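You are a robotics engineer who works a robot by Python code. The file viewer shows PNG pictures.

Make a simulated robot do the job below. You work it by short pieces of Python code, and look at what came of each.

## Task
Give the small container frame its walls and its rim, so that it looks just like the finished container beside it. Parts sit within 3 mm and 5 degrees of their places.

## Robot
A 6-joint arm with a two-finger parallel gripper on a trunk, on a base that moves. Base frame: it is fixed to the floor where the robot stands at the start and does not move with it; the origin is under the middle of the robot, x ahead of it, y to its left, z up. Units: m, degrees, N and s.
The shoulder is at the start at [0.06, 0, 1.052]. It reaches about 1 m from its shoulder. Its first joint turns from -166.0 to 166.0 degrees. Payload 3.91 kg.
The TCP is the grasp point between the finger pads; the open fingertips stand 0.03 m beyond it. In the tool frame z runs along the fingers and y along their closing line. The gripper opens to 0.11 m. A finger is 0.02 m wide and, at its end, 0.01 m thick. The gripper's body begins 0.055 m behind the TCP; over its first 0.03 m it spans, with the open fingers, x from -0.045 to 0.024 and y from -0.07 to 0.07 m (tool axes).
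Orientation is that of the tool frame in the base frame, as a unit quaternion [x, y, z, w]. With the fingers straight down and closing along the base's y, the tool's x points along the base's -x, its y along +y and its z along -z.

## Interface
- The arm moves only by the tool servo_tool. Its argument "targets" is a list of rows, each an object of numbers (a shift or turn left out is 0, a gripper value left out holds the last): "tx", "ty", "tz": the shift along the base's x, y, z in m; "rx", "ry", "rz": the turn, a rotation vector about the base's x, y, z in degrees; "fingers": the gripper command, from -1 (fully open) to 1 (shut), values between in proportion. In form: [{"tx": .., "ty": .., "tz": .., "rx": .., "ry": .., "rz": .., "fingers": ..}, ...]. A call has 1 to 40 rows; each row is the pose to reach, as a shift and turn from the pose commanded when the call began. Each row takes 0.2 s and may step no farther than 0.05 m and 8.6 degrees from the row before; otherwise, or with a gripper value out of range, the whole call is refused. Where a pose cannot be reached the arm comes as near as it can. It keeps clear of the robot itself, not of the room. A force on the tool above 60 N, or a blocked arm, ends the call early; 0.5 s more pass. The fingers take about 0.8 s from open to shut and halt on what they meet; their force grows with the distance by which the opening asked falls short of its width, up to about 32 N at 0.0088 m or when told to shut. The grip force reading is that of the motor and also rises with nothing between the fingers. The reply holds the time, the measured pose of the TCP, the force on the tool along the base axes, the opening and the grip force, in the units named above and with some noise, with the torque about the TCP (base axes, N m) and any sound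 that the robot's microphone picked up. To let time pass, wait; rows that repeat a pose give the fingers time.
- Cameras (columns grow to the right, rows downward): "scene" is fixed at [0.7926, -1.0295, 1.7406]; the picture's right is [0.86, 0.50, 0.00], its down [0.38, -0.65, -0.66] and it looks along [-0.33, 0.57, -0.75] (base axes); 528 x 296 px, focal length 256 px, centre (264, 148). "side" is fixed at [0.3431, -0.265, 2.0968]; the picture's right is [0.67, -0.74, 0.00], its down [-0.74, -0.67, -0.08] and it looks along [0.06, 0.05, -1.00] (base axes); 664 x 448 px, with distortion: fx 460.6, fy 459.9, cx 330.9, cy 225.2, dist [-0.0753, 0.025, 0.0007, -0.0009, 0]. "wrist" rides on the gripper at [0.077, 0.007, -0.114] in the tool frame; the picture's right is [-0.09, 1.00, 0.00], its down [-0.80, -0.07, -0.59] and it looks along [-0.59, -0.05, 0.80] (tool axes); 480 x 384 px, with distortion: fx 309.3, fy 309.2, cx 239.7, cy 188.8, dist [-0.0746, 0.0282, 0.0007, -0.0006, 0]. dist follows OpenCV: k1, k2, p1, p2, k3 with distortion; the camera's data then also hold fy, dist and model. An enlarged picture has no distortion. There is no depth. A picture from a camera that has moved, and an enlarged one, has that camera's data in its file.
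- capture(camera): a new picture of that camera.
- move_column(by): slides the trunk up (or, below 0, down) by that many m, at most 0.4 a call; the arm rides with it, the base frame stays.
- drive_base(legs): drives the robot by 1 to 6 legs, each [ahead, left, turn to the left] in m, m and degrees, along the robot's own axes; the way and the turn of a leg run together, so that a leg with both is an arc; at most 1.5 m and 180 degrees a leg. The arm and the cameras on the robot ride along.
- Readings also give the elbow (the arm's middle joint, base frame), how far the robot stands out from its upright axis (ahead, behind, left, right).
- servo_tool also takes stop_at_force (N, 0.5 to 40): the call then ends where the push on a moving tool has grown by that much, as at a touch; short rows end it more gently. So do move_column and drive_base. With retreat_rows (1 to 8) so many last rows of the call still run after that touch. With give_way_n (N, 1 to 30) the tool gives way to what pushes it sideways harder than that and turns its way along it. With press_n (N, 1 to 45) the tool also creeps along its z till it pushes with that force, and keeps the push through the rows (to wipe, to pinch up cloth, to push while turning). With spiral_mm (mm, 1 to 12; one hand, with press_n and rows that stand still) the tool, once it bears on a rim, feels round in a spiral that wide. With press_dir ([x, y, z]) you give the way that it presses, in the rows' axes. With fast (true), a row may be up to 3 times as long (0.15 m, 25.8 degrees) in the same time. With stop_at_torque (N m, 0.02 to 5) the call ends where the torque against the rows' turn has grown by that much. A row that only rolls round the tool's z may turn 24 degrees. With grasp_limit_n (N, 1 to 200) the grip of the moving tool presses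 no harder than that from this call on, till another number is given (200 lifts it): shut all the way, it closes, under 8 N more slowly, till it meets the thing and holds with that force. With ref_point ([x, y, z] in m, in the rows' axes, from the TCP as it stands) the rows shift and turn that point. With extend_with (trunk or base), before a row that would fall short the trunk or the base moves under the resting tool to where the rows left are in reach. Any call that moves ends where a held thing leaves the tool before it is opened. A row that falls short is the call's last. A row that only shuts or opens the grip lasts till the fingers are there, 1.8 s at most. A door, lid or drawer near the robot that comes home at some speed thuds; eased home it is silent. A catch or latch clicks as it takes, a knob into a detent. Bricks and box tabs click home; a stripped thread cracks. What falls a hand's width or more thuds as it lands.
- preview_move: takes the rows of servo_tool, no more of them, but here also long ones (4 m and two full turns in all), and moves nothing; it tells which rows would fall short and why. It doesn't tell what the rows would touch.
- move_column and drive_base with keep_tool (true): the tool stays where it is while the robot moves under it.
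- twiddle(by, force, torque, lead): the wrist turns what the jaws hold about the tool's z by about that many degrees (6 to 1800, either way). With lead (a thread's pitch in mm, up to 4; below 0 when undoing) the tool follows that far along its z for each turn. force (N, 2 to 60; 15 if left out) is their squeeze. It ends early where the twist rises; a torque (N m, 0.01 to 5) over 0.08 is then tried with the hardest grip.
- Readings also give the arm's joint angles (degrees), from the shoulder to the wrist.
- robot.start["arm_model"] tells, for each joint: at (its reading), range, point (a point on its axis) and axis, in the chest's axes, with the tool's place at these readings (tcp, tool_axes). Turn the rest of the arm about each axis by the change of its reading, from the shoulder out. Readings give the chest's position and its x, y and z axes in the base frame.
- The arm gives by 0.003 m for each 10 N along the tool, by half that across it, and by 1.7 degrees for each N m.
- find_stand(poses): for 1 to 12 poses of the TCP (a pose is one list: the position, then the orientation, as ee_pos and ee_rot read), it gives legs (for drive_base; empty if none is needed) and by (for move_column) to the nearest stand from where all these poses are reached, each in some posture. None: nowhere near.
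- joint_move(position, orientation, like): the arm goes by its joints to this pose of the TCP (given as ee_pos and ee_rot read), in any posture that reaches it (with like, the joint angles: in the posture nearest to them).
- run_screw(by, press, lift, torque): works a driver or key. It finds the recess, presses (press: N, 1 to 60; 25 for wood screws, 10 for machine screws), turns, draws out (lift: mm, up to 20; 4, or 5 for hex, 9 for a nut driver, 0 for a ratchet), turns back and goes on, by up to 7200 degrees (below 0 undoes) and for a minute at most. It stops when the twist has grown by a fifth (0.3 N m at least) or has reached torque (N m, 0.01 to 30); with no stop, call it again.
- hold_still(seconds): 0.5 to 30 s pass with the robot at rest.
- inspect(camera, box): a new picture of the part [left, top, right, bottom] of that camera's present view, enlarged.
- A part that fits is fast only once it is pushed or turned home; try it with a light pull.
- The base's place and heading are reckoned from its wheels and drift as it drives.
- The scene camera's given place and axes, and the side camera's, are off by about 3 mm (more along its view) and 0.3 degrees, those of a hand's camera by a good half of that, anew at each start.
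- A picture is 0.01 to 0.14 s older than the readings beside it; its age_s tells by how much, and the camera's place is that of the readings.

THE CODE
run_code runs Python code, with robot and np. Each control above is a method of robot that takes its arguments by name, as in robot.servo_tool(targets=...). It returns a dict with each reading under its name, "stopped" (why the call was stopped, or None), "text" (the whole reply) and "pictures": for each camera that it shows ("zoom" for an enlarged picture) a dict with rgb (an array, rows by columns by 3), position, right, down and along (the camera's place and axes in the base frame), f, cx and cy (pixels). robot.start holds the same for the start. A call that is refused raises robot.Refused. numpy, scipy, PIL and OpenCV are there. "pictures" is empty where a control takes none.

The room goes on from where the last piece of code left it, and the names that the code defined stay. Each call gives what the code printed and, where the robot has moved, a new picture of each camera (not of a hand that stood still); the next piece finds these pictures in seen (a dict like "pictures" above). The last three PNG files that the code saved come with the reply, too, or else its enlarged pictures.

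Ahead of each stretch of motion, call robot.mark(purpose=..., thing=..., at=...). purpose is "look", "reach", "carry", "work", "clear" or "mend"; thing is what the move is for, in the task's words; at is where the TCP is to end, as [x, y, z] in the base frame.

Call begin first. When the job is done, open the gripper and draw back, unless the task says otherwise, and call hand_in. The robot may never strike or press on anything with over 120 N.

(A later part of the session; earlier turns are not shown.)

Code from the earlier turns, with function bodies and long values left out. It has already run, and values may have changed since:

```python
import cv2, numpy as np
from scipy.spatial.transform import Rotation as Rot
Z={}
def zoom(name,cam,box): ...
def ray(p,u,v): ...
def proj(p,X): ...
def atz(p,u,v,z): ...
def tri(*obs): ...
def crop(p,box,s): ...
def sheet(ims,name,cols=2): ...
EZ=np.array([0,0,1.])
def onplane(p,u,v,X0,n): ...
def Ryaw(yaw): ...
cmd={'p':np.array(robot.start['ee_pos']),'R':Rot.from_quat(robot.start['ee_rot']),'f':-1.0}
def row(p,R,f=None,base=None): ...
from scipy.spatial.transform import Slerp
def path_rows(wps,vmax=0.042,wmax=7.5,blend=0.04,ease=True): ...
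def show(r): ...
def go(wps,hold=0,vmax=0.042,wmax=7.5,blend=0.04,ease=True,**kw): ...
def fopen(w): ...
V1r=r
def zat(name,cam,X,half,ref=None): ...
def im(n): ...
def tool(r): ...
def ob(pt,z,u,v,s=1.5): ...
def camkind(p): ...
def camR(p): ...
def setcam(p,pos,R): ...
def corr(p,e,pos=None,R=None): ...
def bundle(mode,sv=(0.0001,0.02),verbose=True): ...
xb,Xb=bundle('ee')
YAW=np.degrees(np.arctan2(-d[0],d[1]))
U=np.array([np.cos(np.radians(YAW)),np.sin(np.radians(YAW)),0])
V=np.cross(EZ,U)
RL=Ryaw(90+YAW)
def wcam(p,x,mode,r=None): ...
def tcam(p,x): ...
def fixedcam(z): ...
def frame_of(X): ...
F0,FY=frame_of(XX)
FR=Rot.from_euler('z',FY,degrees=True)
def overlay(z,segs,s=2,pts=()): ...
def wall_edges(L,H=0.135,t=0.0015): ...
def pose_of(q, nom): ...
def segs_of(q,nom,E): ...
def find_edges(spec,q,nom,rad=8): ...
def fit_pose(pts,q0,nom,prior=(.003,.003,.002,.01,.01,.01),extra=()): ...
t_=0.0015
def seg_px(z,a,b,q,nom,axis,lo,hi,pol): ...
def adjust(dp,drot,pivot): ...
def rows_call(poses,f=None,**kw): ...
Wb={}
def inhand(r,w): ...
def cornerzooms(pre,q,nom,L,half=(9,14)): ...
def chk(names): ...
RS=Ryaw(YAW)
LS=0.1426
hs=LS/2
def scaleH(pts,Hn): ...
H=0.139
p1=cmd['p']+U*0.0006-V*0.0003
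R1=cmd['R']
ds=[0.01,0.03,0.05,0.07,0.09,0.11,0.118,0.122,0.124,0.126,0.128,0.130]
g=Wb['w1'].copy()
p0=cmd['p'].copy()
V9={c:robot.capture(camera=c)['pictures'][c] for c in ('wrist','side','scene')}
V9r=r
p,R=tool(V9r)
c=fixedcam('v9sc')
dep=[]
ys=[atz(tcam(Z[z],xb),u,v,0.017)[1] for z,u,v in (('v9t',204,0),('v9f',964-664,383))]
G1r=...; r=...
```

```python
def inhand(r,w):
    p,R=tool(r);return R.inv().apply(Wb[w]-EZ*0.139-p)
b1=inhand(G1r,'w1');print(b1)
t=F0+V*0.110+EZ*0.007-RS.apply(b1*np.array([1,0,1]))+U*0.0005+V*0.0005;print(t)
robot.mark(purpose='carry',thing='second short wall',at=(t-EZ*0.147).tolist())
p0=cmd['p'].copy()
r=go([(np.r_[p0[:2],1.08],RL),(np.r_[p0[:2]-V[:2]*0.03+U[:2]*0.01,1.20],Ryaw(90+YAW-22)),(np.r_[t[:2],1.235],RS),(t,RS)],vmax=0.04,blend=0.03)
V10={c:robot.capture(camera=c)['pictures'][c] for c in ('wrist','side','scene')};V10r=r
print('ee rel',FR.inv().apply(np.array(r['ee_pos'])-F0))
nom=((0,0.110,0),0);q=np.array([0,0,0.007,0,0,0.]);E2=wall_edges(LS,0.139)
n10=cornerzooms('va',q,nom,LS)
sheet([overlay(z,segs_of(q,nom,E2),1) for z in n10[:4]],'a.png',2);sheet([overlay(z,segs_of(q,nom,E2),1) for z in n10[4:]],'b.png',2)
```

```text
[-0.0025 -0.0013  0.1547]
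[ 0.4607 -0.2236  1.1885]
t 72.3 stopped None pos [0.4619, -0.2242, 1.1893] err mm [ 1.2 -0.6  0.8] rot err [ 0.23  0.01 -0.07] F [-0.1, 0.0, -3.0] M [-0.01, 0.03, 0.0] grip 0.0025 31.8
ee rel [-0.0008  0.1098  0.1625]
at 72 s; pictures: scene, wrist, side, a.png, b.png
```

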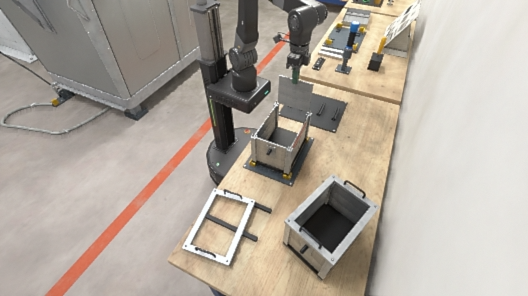

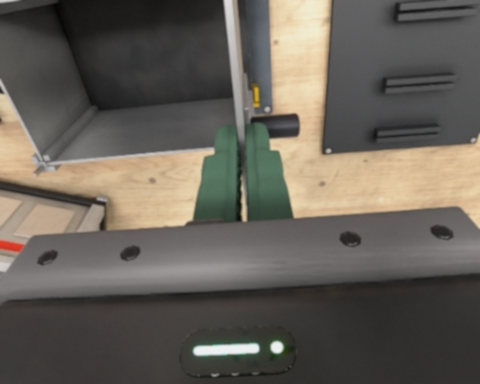

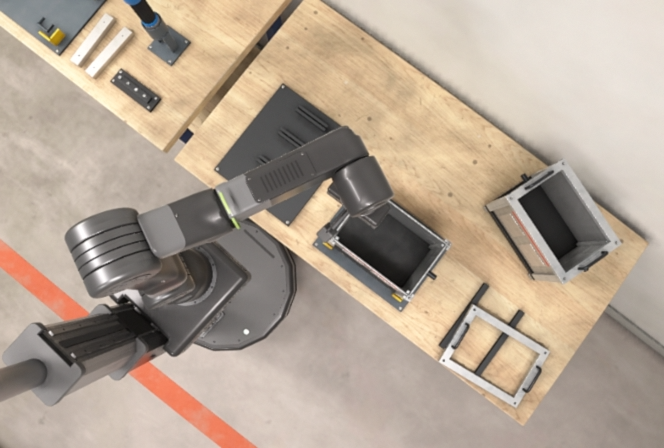

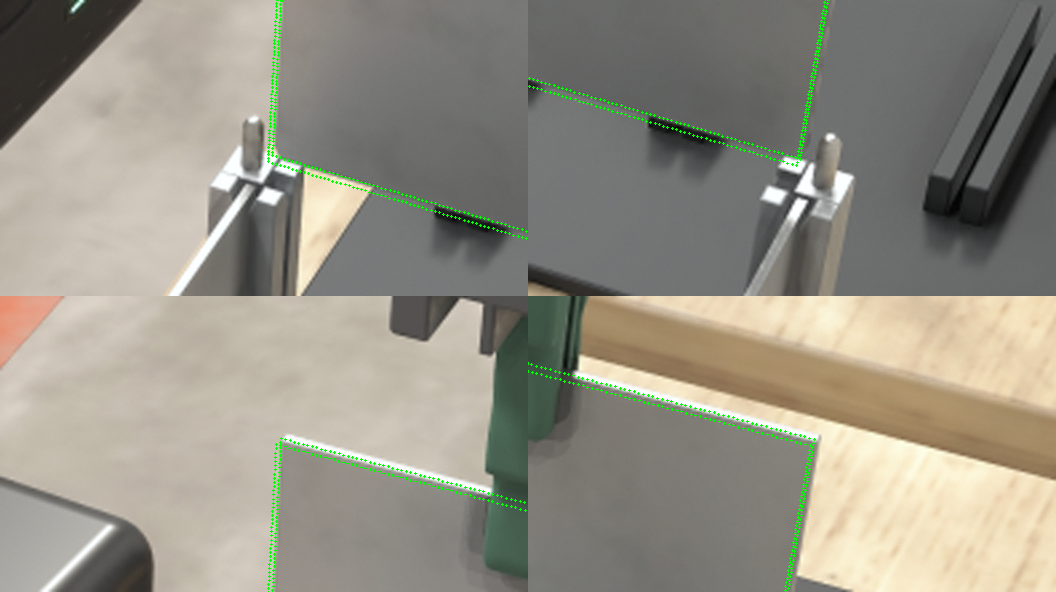

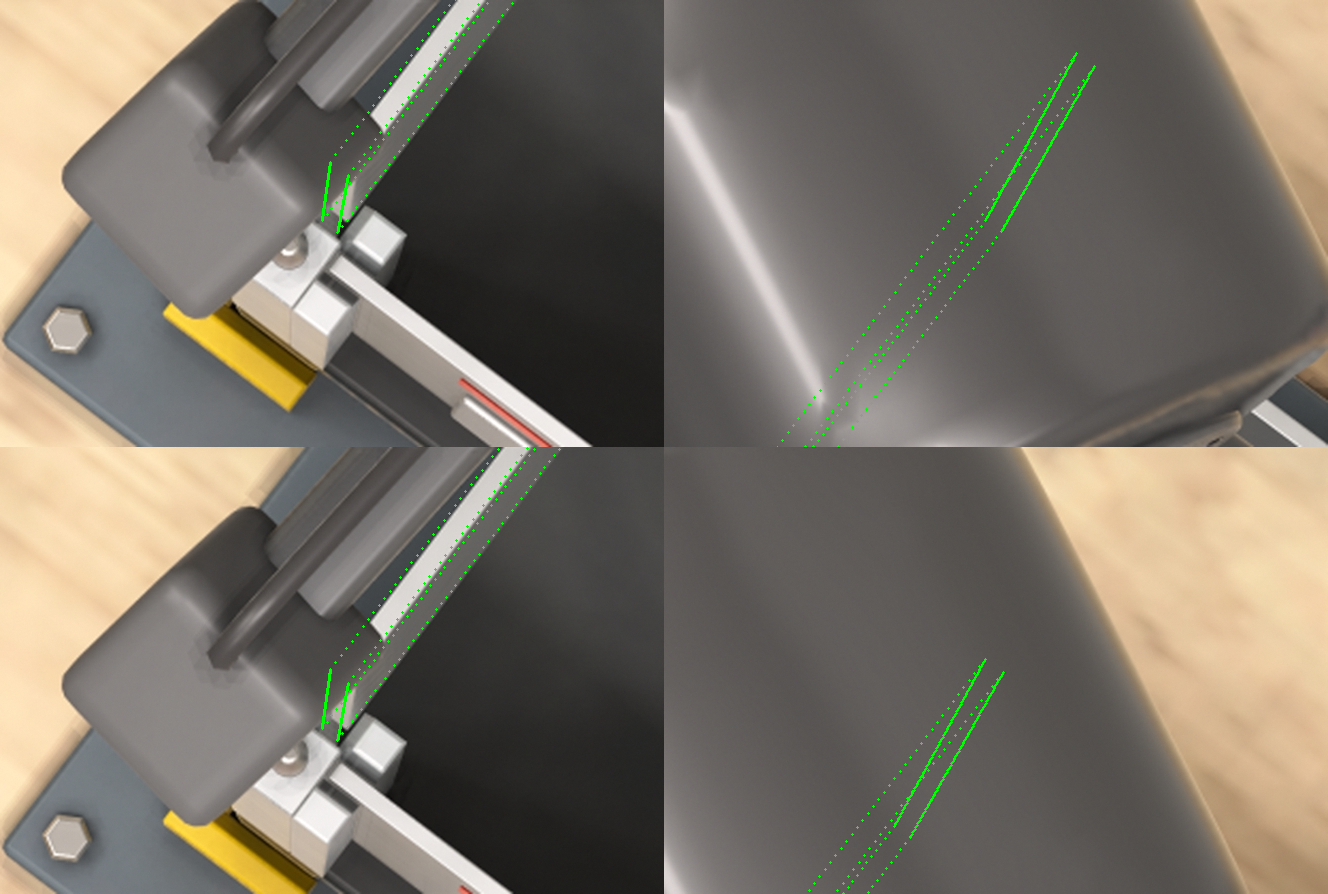

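```python
q0=np.array([0.0015,0,0.008,0,0,0.])
spec=[seg_px('vasc0',(-hs,-t_,0),(-hs,-t_,H),q0,nom,1,5,135,-1),seg_px('vasc0',(-hs,-t_,0),(hs,-t_,0),q0,nom,0,312,362,0),seg_px('vasc0',(-hs,-t_,0),(hs,-t_,0),q0,nom,0,440,500,0),
seg_px('vasc1',(-hs,-t_,0),(hs,-t_,0),q0,nom,0,125,190,0),
seg_px('vasc2',(-hs,-t_,0),(-hs,-t_,H),q0,nom,1,160,290,-1),seg_px('vasc2',(-hs,-t_,H),(hs,-t_,H),q0,nom,0,300,470,1),
seg_px('vasc3',(hs,t_,0),(hs,t_,H),q0,nom,1,155,270,1),seg_px('vasc3',(-hs,-t_,H),(hs,-t_,H),q0,nom,0,70,270,1),
seg_px('vasi2',(-hs,t_,H),(hs,t_,H),q0,nom,1,10,165,1),seg_px('vasi2',(-hs,-t_,H),(hs,-t_,H),q0,nom,1,10,170,-1),seg_px('vasi2',(-hs,-t_,0),(hs,-t_,0),q0,nom,1,10,230,-1)]
pts=find_edges(spec,q0,nom,7)
q1=fit_pose(pts,q0,nom)
sheet([overlay(z,segs_of(q1,nom,E2),1,[o[3] for o in pts if o[0]==z]) for z in ('vasc0','vasc1','vasc2','vasc3','vasi2')],'a.png',2)
```

```text
offset mm (u,v,z) [ 1.73 -0.34  8.92] turn deg [ 0.07 -0.09 -0.06] sd [0.16 0.13 0.12] [0.04 0.09 0.13] rms 0.22 109
at 72 s; pictures: a.png
```

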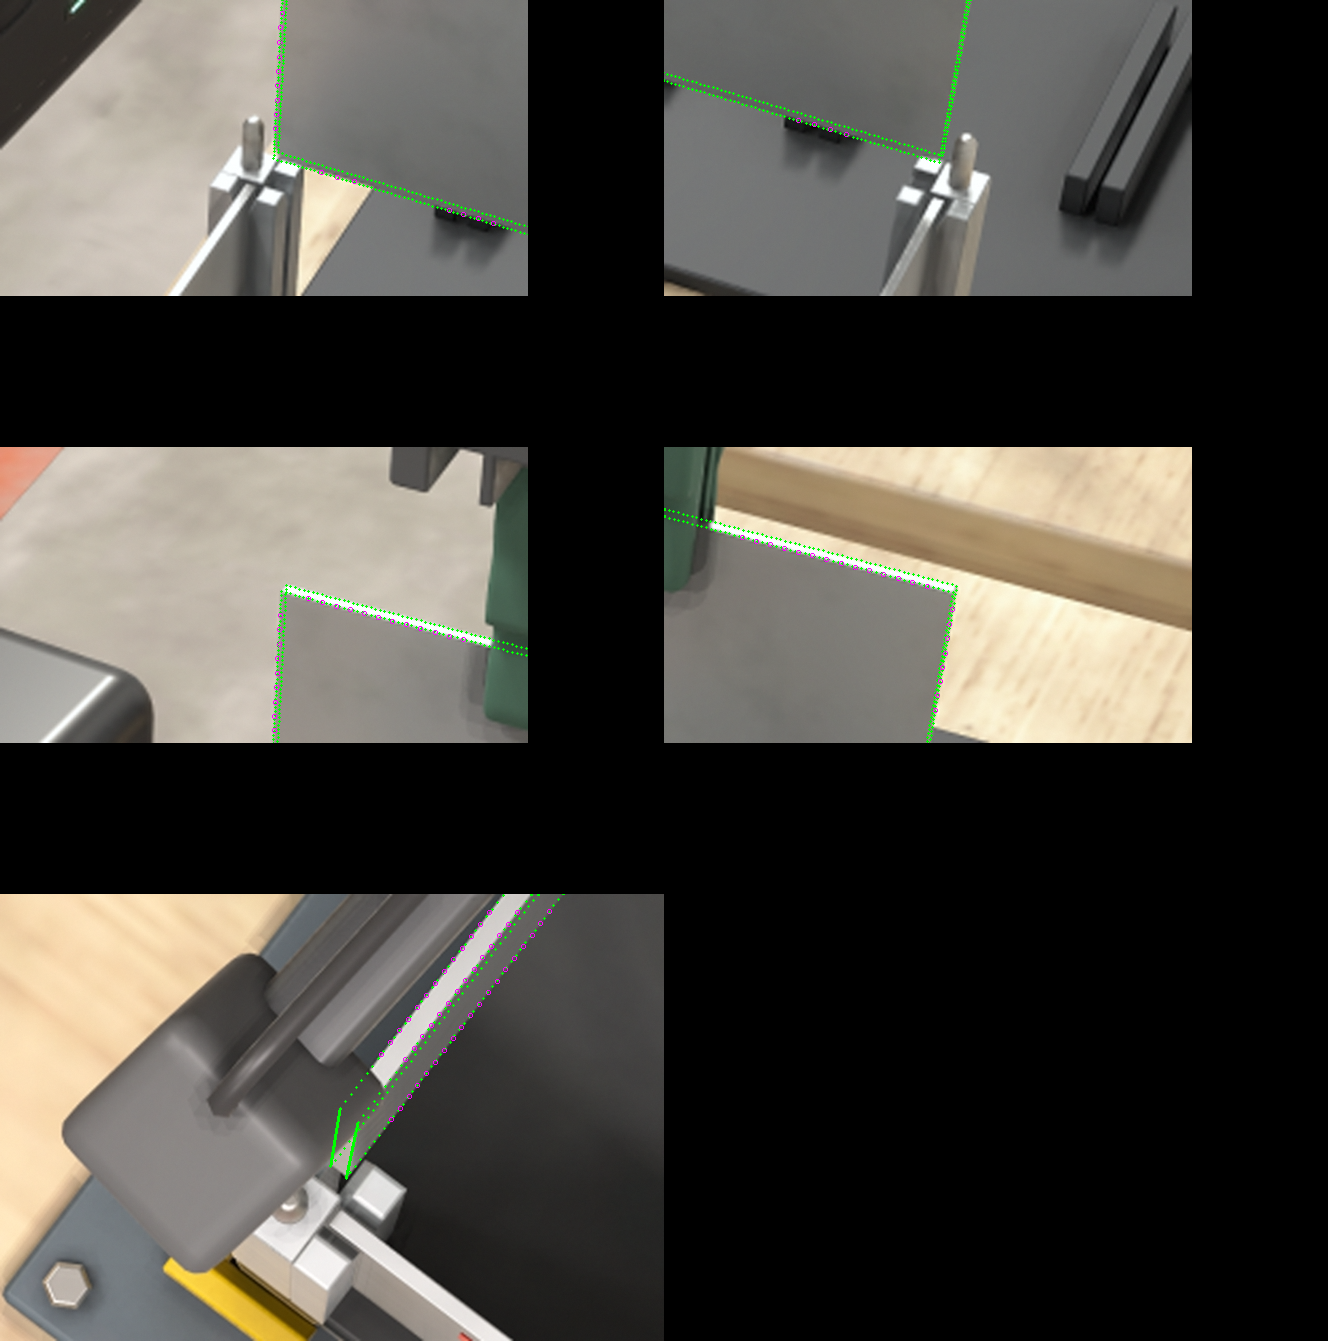

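```python
p1,R1=adjust([-0.0011,0.0002,0],[0,0,0],cmd['p']-EZ*0.155)
r=rows_call([(p1-EZ*d,R1) for d in (0.002,0.005,0.009,0.013,0.018,0.024)],stop_at_force=3.5)
chk(['vasi0','vasc0','vasc1'])
```

```text
t 74.0 stopped None pos [0.4591, -0.2248, 1.1649] err mm [-0.5 -1.3  0.4] rot err [ 0.34  0.02 -0.07] F [0.9, 1.3, -2.3] M [0.03, 0.02, 0.02] grip 0.0025 31.7
  ee rel frame [ -3.6 109.4 138.1]
at 74 s; pictures: scene, wrist, side, a.png
```

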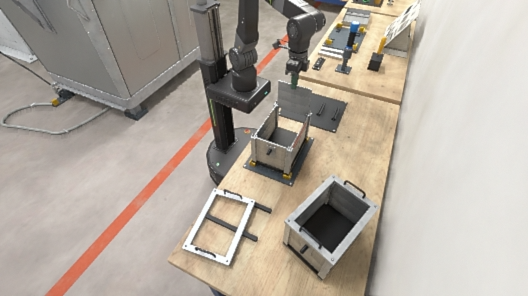

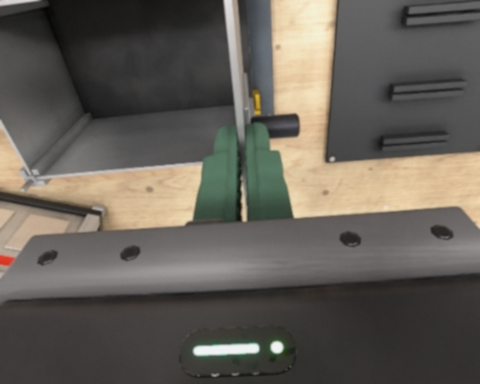

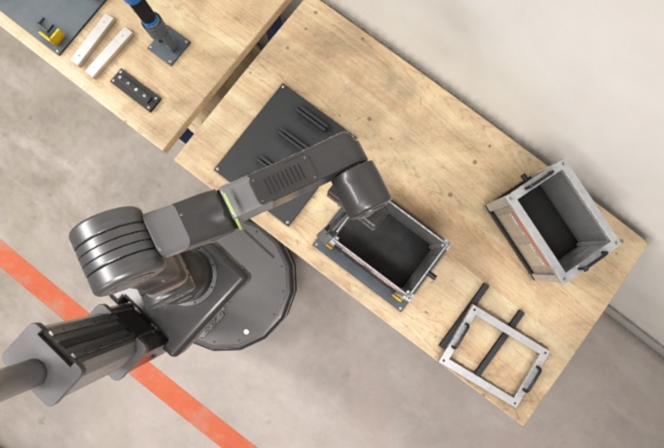

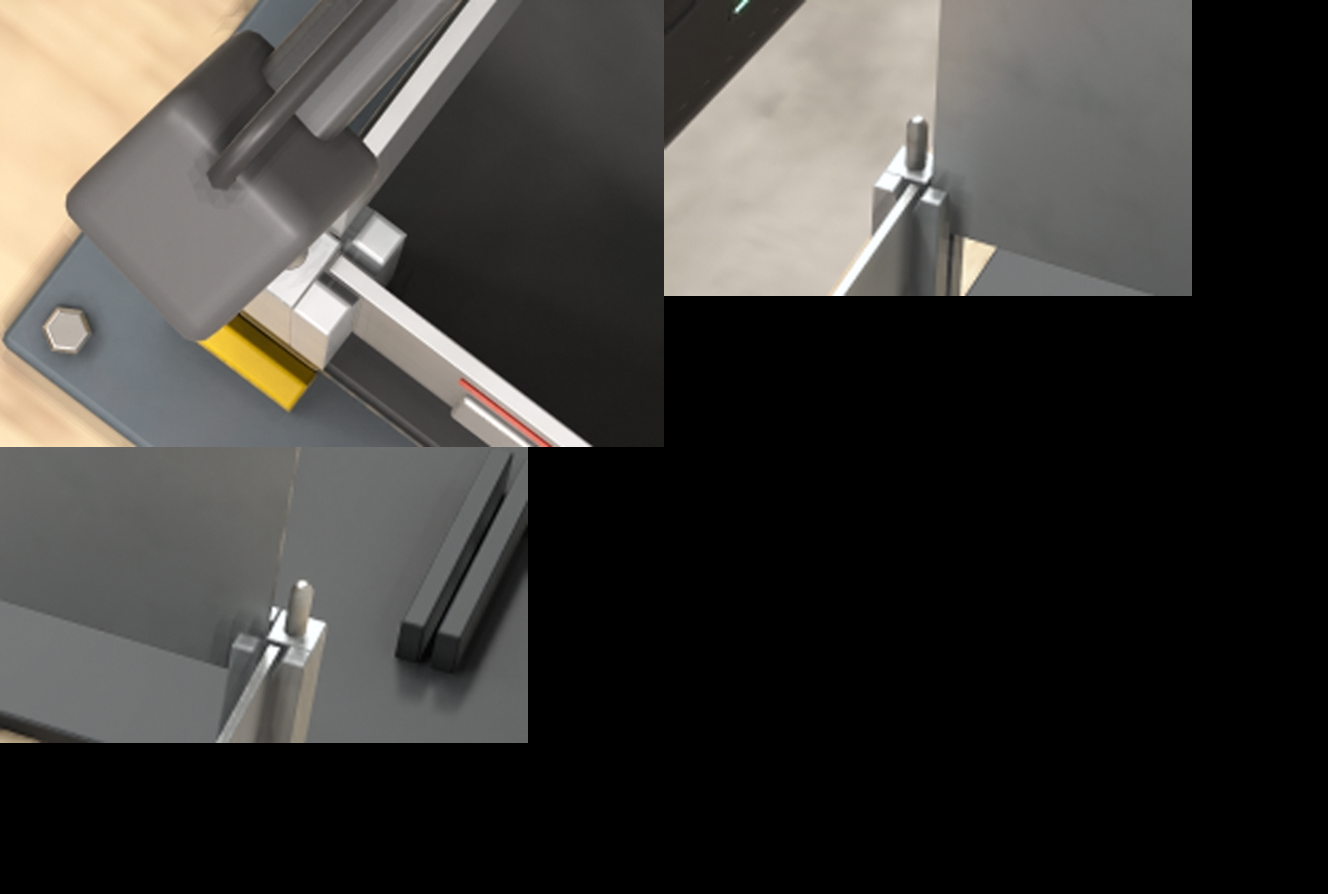

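```python
p1=cmd['p']+U*0.0006+V*0.0005;R1=cmd['R']
ds=[0.01,0.03,0.05,0.07,0.09,0.11,0.117,0.121,0.123,0.125,0.127,0.129,0.131]
r=rows_call([(p1-EZ*d,R1) for d in ds],stop_at_force=5)
chk(['vasi0','vasc0','vasc1'])
```

```text
time_s: 80.3
ee_pos: [0.46, -0.2232, 1.0421]
ee_rot: [-0.044, 0.999, 0.001, -0.001]
wrist_force: [-0.6, -2.6, -0.5]
moment: [-0.07, 0.15, -0.02]
grip_width: 0.0025
finger_force: 32.2
joint angles: [20.9, 27.7, 0.0, 89.6, 0.0, 62.8, -26.0]
elbow: [0.2074, -0.0562, 1.4576]
joints allow a turn about the tool's z of: [190.0, -140.0]
trunk travel left (down, up): [-0.467, 0.073]
robot x, y, heading: [0.0018, -0.004, -0.1]
stands out: [0.537, 0.28, 0.28, 0.281]
chest position: [0.0015, -0.0007, 1.0528]
chest axes: [[1.0, 0.0, -0.0008], [0.0, 1.0, 0.0007], [0.0008, -0.0007, 1.0]]
stopped in row 12: the force on the tool changed by as much as was asked; the commanded pose now lies on the row's line, as far along as the tool got
t 80.3 stopped stopped in row 12: the force on the tool changed by as much as was asked; the commanded pose now lies on the row's line, as far along as the tool got pos [0.46, -0.2232, 1.0421] err mm [0. 0. 0.] rot err [0. 0. 0.] F [-0.6, -2.6, -0.5] M [-0.07, 0.15, -0.02] grip 0.0025 32.2
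  ee rel frame [ -2.6 110.9  15.3]
at 80 s; pictures: scene, wrist, side, a.png
```

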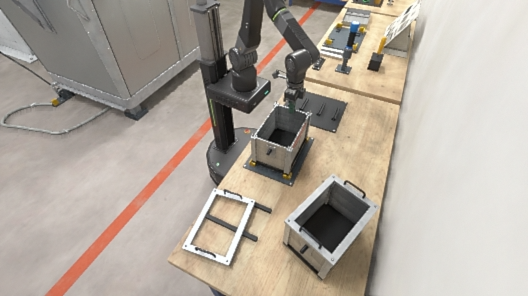

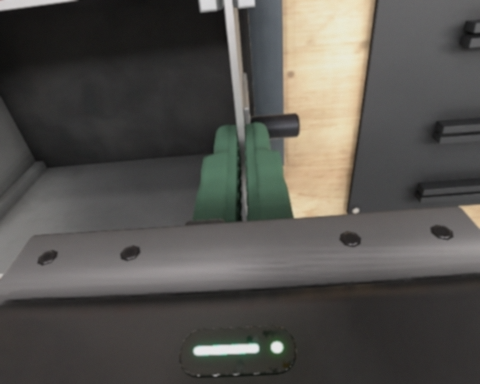

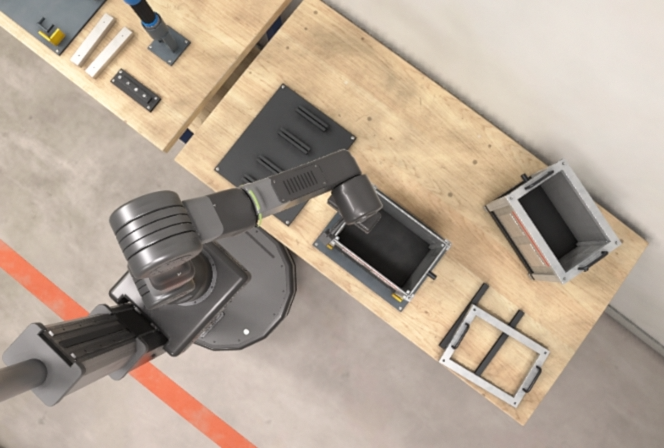

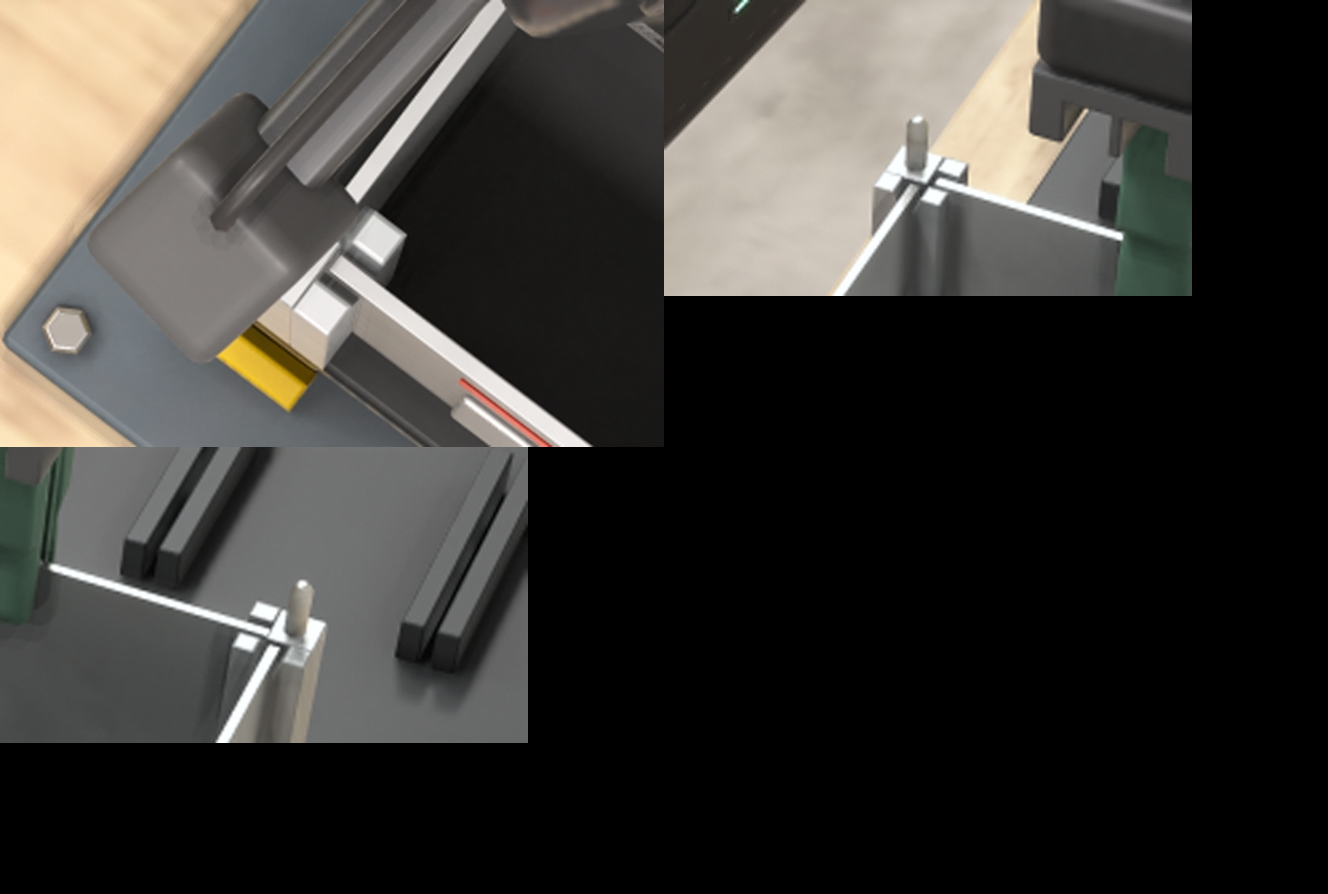

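```python
fs=fixedcam
z1=zoom('fn_s','side',[470,145,640,300]);z2=zoom('fn_c','scene',[275,165,385,290])
fin={}
for k,a,b in (('NL',(199,155),(273,27)),('FL',(352,56),(372,97)),('FR',(508,281),(270,223)),('NR',(355,383),(167,131))):
    fin[k],e=tri((fs('fn_s'),*a),(fs('fn_c'),*b));print(k,fin[k],e)
Hh=np.array([Xb['h'+k] for k in 'ABCD']);RC=Hh.mean(0)
eu=(Hh[1]+Hh[2]-Hh[0]-Hh[3]);ev=(Hh[0]+Hh[1]-Hh[2]-Hh[3]);ev/=np.linalg.norm(ev);eu-=ev*(eu@ev);eu/=np.linalg.norm(eu);ez=np.cross(eu,ev)
RR=Rot.from_matrix(np.stack([eu,ev,ez],1));print('rim centre',RC,RR.as_euler('ZYX',degrees=True))
for k in ('hA','hB','hC','hD','oA','oB','oC','oD','iA','iB','iC','iD'):print(k,np.round(RR.inv().apply(Xb[k]-RC)*1000,1))
mid=RC+eu*0.078
zat('m_s','side',mid,16,robot.start['pictures']['side']);zat('m_c','scene',mid,12,robot.start['pictures']['scene'])
sheet([im('m_s'),im('m_c')],'a.png')
print(proj(fs('m_s'),mid),proj(fs('m_c'),mid))
# rim thickness from the first wrist picture
c=wcam(Z['v1hB'],xb,'ee',V1r);a=onplane(c,1283-960,649-384,Xb['oB'],ev);b=onplane(c,1324-960,621-384,Xb['oB'],ev);print('thick',RR.inv().apply(a-b))
RG=RR*Ryaw(90);RP=FR*Ryaw(90)
print(robot.find_stand(poses=[list(mid+ez*0.019)+list(RG.as_quat()),list(mid+ez*0.2)+list(RG.as_quat()),list(F0+U*0.078+EZ*0.03)+list(RP.as_quat()),list(F0+U*0.078+EZ*0.1)+list(RP.as_quat())])['text'])
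```

```text
NL [ 0.7418 -0.4765  1.033 ] [0.00035493044619110223, 0.00035493044619097104]
FL [ 0.8921 -0.517   1.0338] [0.00012079425783749639, 0.00012079425783758983]
FR [ 0.8342 -0.735   1.0331] [0.00022202720503936043, 0.0002220272050394003]
NR [ 0.6839 -0.6951  1.0332] [0.00012857600158749835, 0.00012857600158766529]
rim centre [ 0.452  -0.7535  0.8742] [10.9457 -3.1208  2.6642]
hA [-78.  112.9  -0.1]
hB [ 78.  113.2   0.1]
hC [  77.8 -113.    -0.1]
hD [ -77.8 -113.1    0.1]
oA [-87.6 122.4  -0.1]
oB [ 87.7 122.8  -0.6]
oC [  87.9 -122.6    0.2]
oD [ -87.5 -122.4   -0.1]
iA [-68.  102.8  -0.3]
iB [ 68.  103.   -0.2]
iC [  68.4 -103.    -0.1]
iD [ -67.6 -103.4    0.3]
[[334.4774 230.0107]] [[256.3533 159.2369]]
thick [-0.     -0.      0.0115]
legs: [[0.075, -0.375, 0.0]]
by: 0.0
at 80 s; pictures: scene, wrist, side, a.png
```

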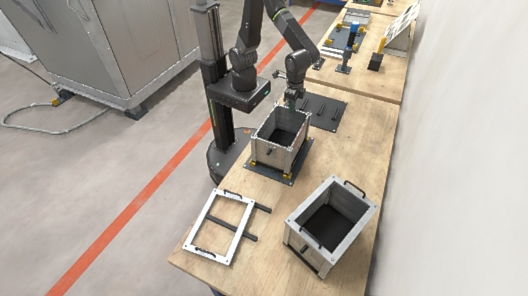

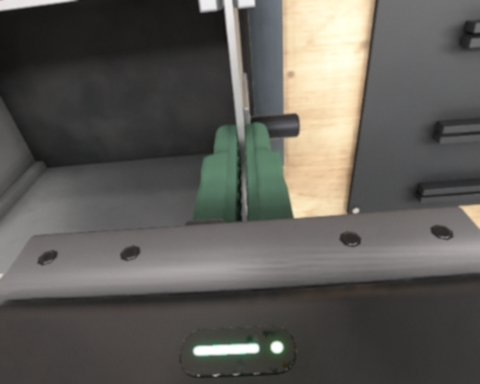

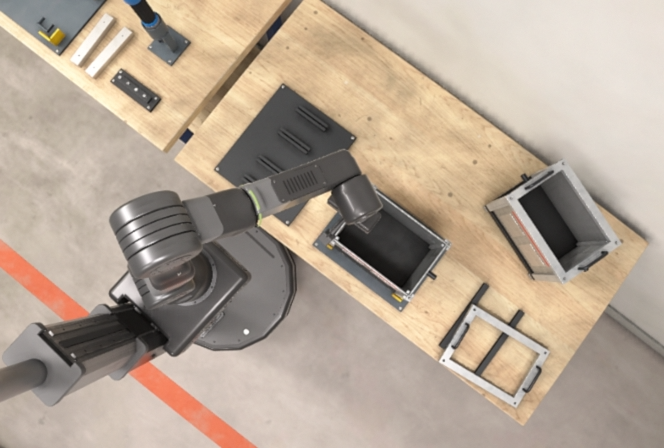

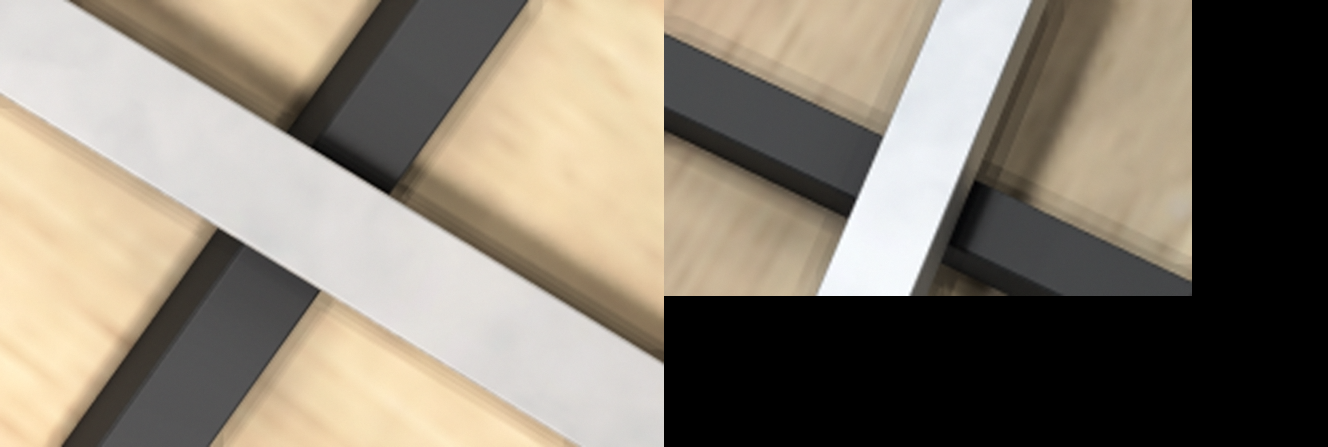

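```python
robot.mark(purpose='clear',thing='second short wall',at=(cmd['p']+EZ*0.075).tolist())
r=robot.servo_tool(targets=[dict(fingers=fopen(0.04))]);cmd['f']=fopen(0.04);show(r)
r=go([(cmd['p']+EZ*0.075,RS)],vmax=0.04)
off=np.array(r['ee_pos'])-cmd['p']
robot.mark(purpose='reach',thing='rim',at=(mid+ez*0.02).tolist())
r=robot.drive_base(legs=[[0.022,-0.30,0]]);print(r['text'])
Rm=Rot.from_quat(r['ee_rot']);cmd.update(p=np.array(r['ee_pos'])-off,R=Rm)
VBr=r
```

```text
t 81.1 stopped None pos [0.4601, -0.2232, 1.0419] err mm [ 0.1  0.  -0.2] rot err [0. 0. 0.] F [0.7, 0.1, -0.3] M [0.04, 0.01, -0.01] grip 0.0396 0.1
t 82.4 stopped None pos [0.4606, -0.2234, 1.1152] err mm [ 0.6 -0.2 -1.9] rot err [-0.34 -0.02  0.05] F [0.2, -0.1, -0.3] M [-0.04, 0.01, -0.03] grip 0.0396 0.0
time_s: 84.7
ee_pos: [0.4808, -0.5273, 1.116]
ee_rot: [-0.047, 0.999, -0.003, 0.001]
wrist_force: [0.0, -0.3, 0.3]
moment: [0.01, -0.02, 0.04]
grip_width: 0.0396
finger_force: 0.0
joint angles: [20.9, 22.7, 0.0, 83.3, -0.2, 73.8, -25.9]
elbow: [0.1942, -0.3489, 1.4679]
trunk travel left (down, up): [-0.467, 0.073]
robot x, y, heading: [0.0234, -0.3052, 0.1]
stands out: [0.531, 0.28, 0.28, 0.281]
chest position: [0.0223, -0.3042, 1.0524]
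chest axes: [[1.0, 0.0014, -0.0008], [-0.0014, 1.0, 0.0007], [0.0008, -0.0007, 1.0]]
at 85 s; pictures: scene, wrist, side
```

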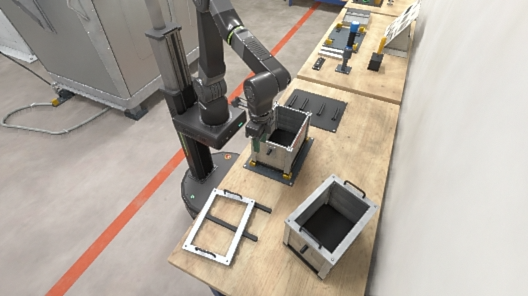

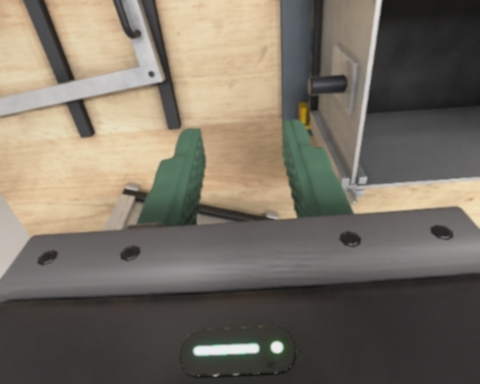

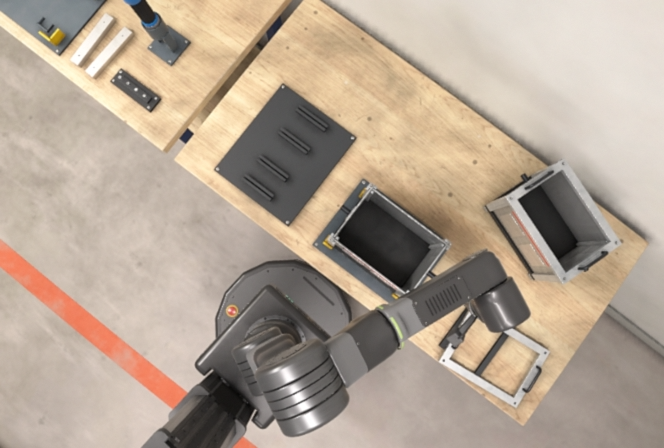

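```python
w=robot.capture(camera='wrist')['pictures']['wrist']
zat('vbh','wrist',Xb['hB'],20,w);zat('vbp','wrist',Xb['pinC']-EZ*0.008,20,w)
zoom('x1','side',[318,228,346,254]);zoom('x2','side',[355,178,383,204])
sheet([im('vbh'),im('vbp'),im('x1'),im('x2')],'a.png')
for z,k in (('vbh','hB'),('vbp','pinC')):print(proj(wcam(Z[z],xb,'ee',VBr),Xb[k]))
```

```text
[[244.2059 197.5634]]
[[278.6576 273.9887]]
at 85 s; pictures: a.png
```

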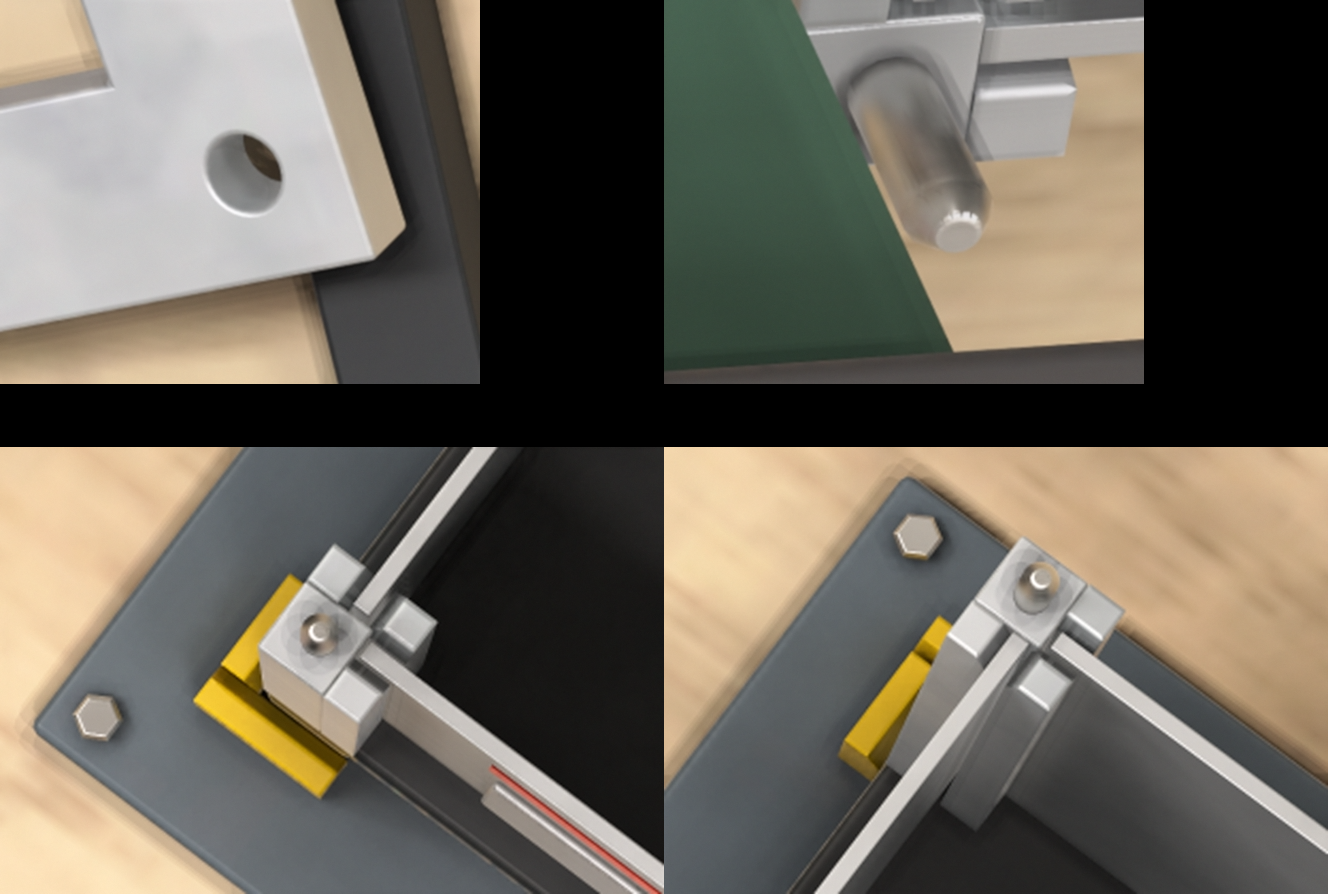

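```python
ds=[]
for z,k,u,v in (('vbh','hB',244.5,173.5),('vbp','pinC',293,234)):
    d=atz(wcam(Z[z],xb,'ee',VBr),u,v,Xb[k][2])-Xb[k];ds.append(d);print(k,d*1000)
DR=np.mean(ds,0)      # reading minus true
gr=mid+DR+ez*(0.030-0.0105)
pre=gr+ez*0.028
print(gr)
wps=[(np.r_[cmd['p'][:2]*0.25+pre[:2]*0.75,1.06],Slerp([0,1],Rot.concatenate([cmd['R'],RG]))(0.72)),(pre+ez*0.04,RG),(pre,RG)]
rows,_=path_rows(wps);print(robot.preview_move(targets=rows)['text'])
robot.mark(purpose='reach',thing='rim',at=gr.tolist())
r=go(wps,vmax=0.04,blend=0.035)
VC={c:robot.capture(camera=c)['pictures'][c] for c in ('wrist','side','scene')};VCr=r
zoom('vct','wrist',[160,0,320,128]);zoom('vcf','wrist',[170,100,310,224]);zat('vcsc','scene',mid+EZ*0.015,16,VC['scene']);zat('vcsd','side',mid,24,VC['side'])
sheet([im('vct'),im('vcf'),im('vcsc'),im('vcsd')],'a.png');print(r['text'])
```

```text
hB [-2.2476  0.4039  0.    ]
pinC [-3.4645  0.1682  0.    ]
[ 0.5248 -0.7395  0.8979]
every row is in reach
t 88.5 stopped None pos [0.5237, -0.742, 0.923] err mm [ 0.2 -0.9 -2.8] rot err [ 0.11  0.28 -0.46] F [-0.3, -0.6, 0.1] M [0.0, -0.01, 0.07] grip 0.0396 0.0
time_s: 88.5
ee_pos: [0.5237, -0.742, 0.923]
ee_rot: [0.769, -0.639, -0.003, -0.035]
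wrist_force: [-0.3, -0.6, 0.1]
moment: [0.0, -0.01, 0.07]
grip_width: 0.0396
finger_force: 0.0
joint angles: [39.9, 55.0, 0.0, 61.7, 4.4, 63.5, -142.4]
elbow: [0.325, -0.5122, 1.3406]
joints allow a turn about the tool's z of: [310.0, -30.0]
trunk travel left (down, up): [-0.467, 0.073]
robot x, y, heading: [0.0234, -0.3053, 0.1]
stands out: [0.594, 0.28, 0.28, 0.547]
chest position: [0.0209, -0.3054, 1.0529]
chest axes: [[1.0, 0.0014, -0.0012], [-0.0014, 1.0, 0.0015], [0.0012, -0.0015, 1.0]]
at 89 s; pictures: scene, wrist, side, a.png
```

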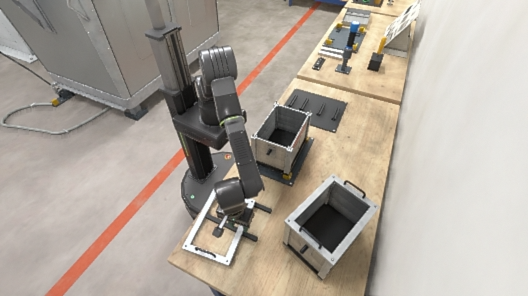

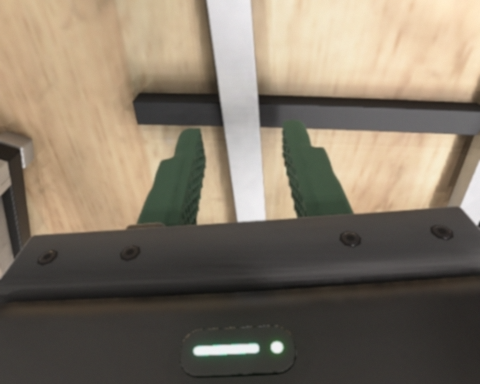

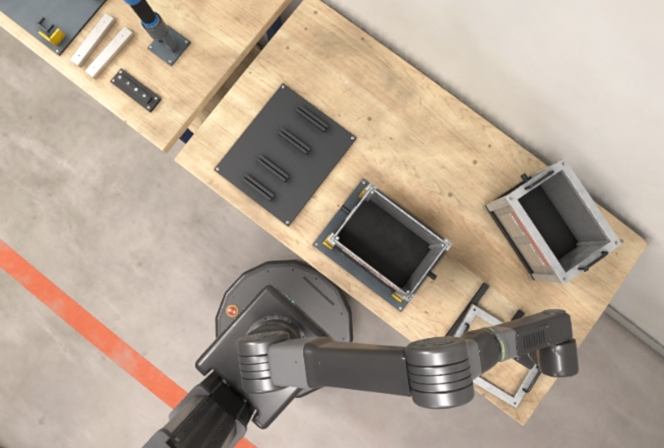

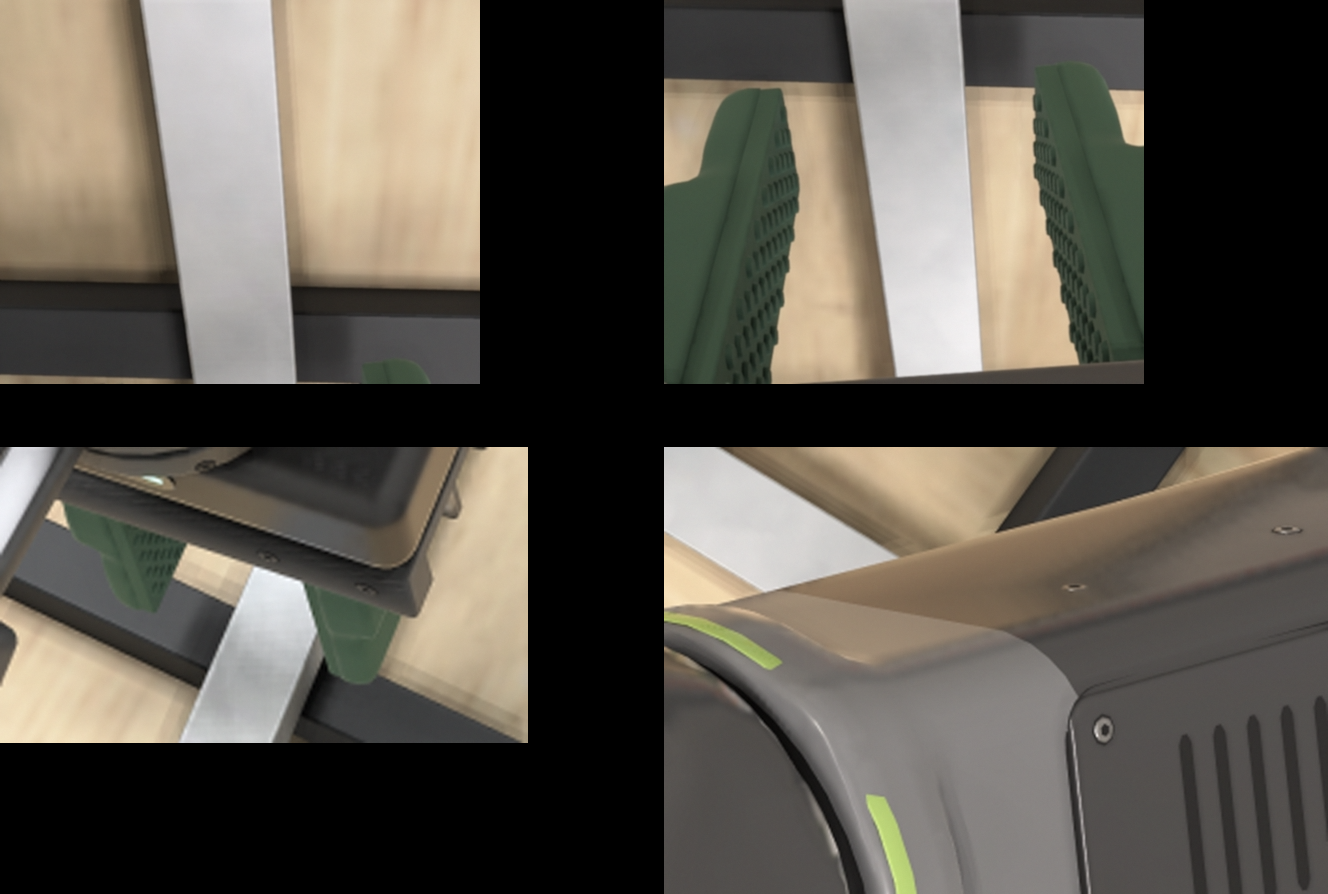

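```python
for zt in (0.043,0.045,0.047):
    a=[atz(tcam(Z['vct'],xb),u,v,zt) for u,v in ((140,1),(272.5,1))];b=[atz(tcam(Z['vcf'],xb),u,v,zt) for u,v in ((231,375),(318,370))]
    ma,mb=np.mean(a,0),np.mean(b,0)
    print(zt,ma,mb,'w',a[1][1]-a[0][1],b[1][1]-b[0][1],'y at tcp',np.interp(0,[mb[0],ma[0]],[mb[1],ma[1]]),'yaw',np.degrees(np.arctan2(ma[1]-mb[1],ma[0]-mb[0])))
# fingertips in the scene camera against the rim
c=fixedcam('vcsc');p,R=tool(VCr)
print(proj(c,[p-DR+R.apply([0.0095,s*0.0198,0.0295]) for s in (1,-1)]),'seen (156,165) (331,229)')
# support bar position along the rim, in the tool frame
for u,v in ((186,311),(292,314)):print('bar near edge',atz(tcam(Z['vct'],xb),u,v,0.0565))
for u,v in ((186,82),(303,86)):print('bar far edge',atz(tcam(Z['vcf'],xb),u,v,0.0575))
for u,v in ((243,247),(318,292)):print('bar in rim frame',RR.inv().apply(atz(fixedcam('m_s'),u,v,0.8665)-RC))
```

```text
0.043 [ 0.0641 -0.0008  0.043 ] [-0.0672  0.0004  0.043 ] w 0.01976415636282273 0.019319788457878743 y at tcp -0.0001937254172311915 yaw -0.50121701139229
0.045 [ 0.0639 -0.0008  0.045 ] [-0.069   0.0003  0.045 ] w 0.020016590640797815 0.019566547123438062 y at tcp -0.00026598262949493274 yaw -0.5012170113922904
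0.047 [ 0.0638 -0.0009  0.047 ] [-0.0709  0.0003  0.047 ] w 0.020269024918772895 0.019813305788997385 y at tcp -0.00033823984175867356 yaw -0.5012170113922896
[[159.2826 170.8694]
 [327.0762 227.8032]] seen (156,165) (331,229)
bar near edge [ 0.0118 -0.0109  0.0565]
bar near edge [0.0093 0.0099 0.0565]
bar far edge [-0.003  -0.0121  0.0575]
bar far edge [-0.0058  0.0105  0.0575]
bar in rim frame [ 0.0674  0.0067 -0.0117]
bar in rim frame [ 0.0675 -0.0083 -0.011 ]
at 89 s; pictures: none, as the robot has not moved
```

```python
R1=Rot.from_rotvec(ez*np.radians(0.4))*cmd['R'];p1=cmd['p']-ev*0.001
r=rows_call([(p1-ez*d,R1) for d in (0.005,0.01,0.015,0.019,0.022,0.024,0.026,0.028,0.030)],f=fopen(0.031),stop_at_force=3)
zat('x1','scene',mid+EZ*0.005,14,VC['scene']);zoom('x2','wrist',[170,100,310,224]);sheet([im('x1'),im('x2')],'a.png')
```

```text
time_s: 91.0
ee_pos: [0.526, -0.7415, 0.8956]
ee_rot: [0.772, -0.635, -0.004, -0.034]
wrist_force: [-0.1, -1.0, 0.8]
moment: [0.02, 0.04, -0.02]
grip_width: 0.0306
finger_force: 0.8
joint angles: [39.8, 57.3, 0.0, 62.1, 4.5, 61.0, -143.1]
elbow: [0.3361, -0.5203, 1.3257]
joints allow a turn about the tool's z of: [310.0, -30.0]
trunk travel left (down, up): [-0.467, 0.073]
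robot x, y, heading: [0.0234, -0.3053, 0.1]
stands out: [0.597, 0.28, 0.28, 0.547]
chest position: [0.0209, -0.3054, 1.0529]
chest axes: [[1.0, 0.0014, -0.0012], [-0.0014, 1.0, 0.0015], [0.0012, -0.0015, 1.0]]
stopped in row 9: the force on the tool changed by as much as was asked; the commanded pose now lies on the row's line, as far along as the tool got
t 91.0 stopped stopped in row 9: the force on the tool changed by as much as was asked; the commanded pose now lies on the row's line, as far along as the tool got pos [0.526, -0.7415, 0.8956] err mm [0. 0. 0.] rot err [0. 0. 0.] F [-0.1, -1.0, 0.8] M [0.02, 0.04, -0.02] grip 0.0306 0.8
  ee rel frame [  16.5 -411.2 -131.2]
at 91 s; pictures: scene, wrist, side, a.png
```

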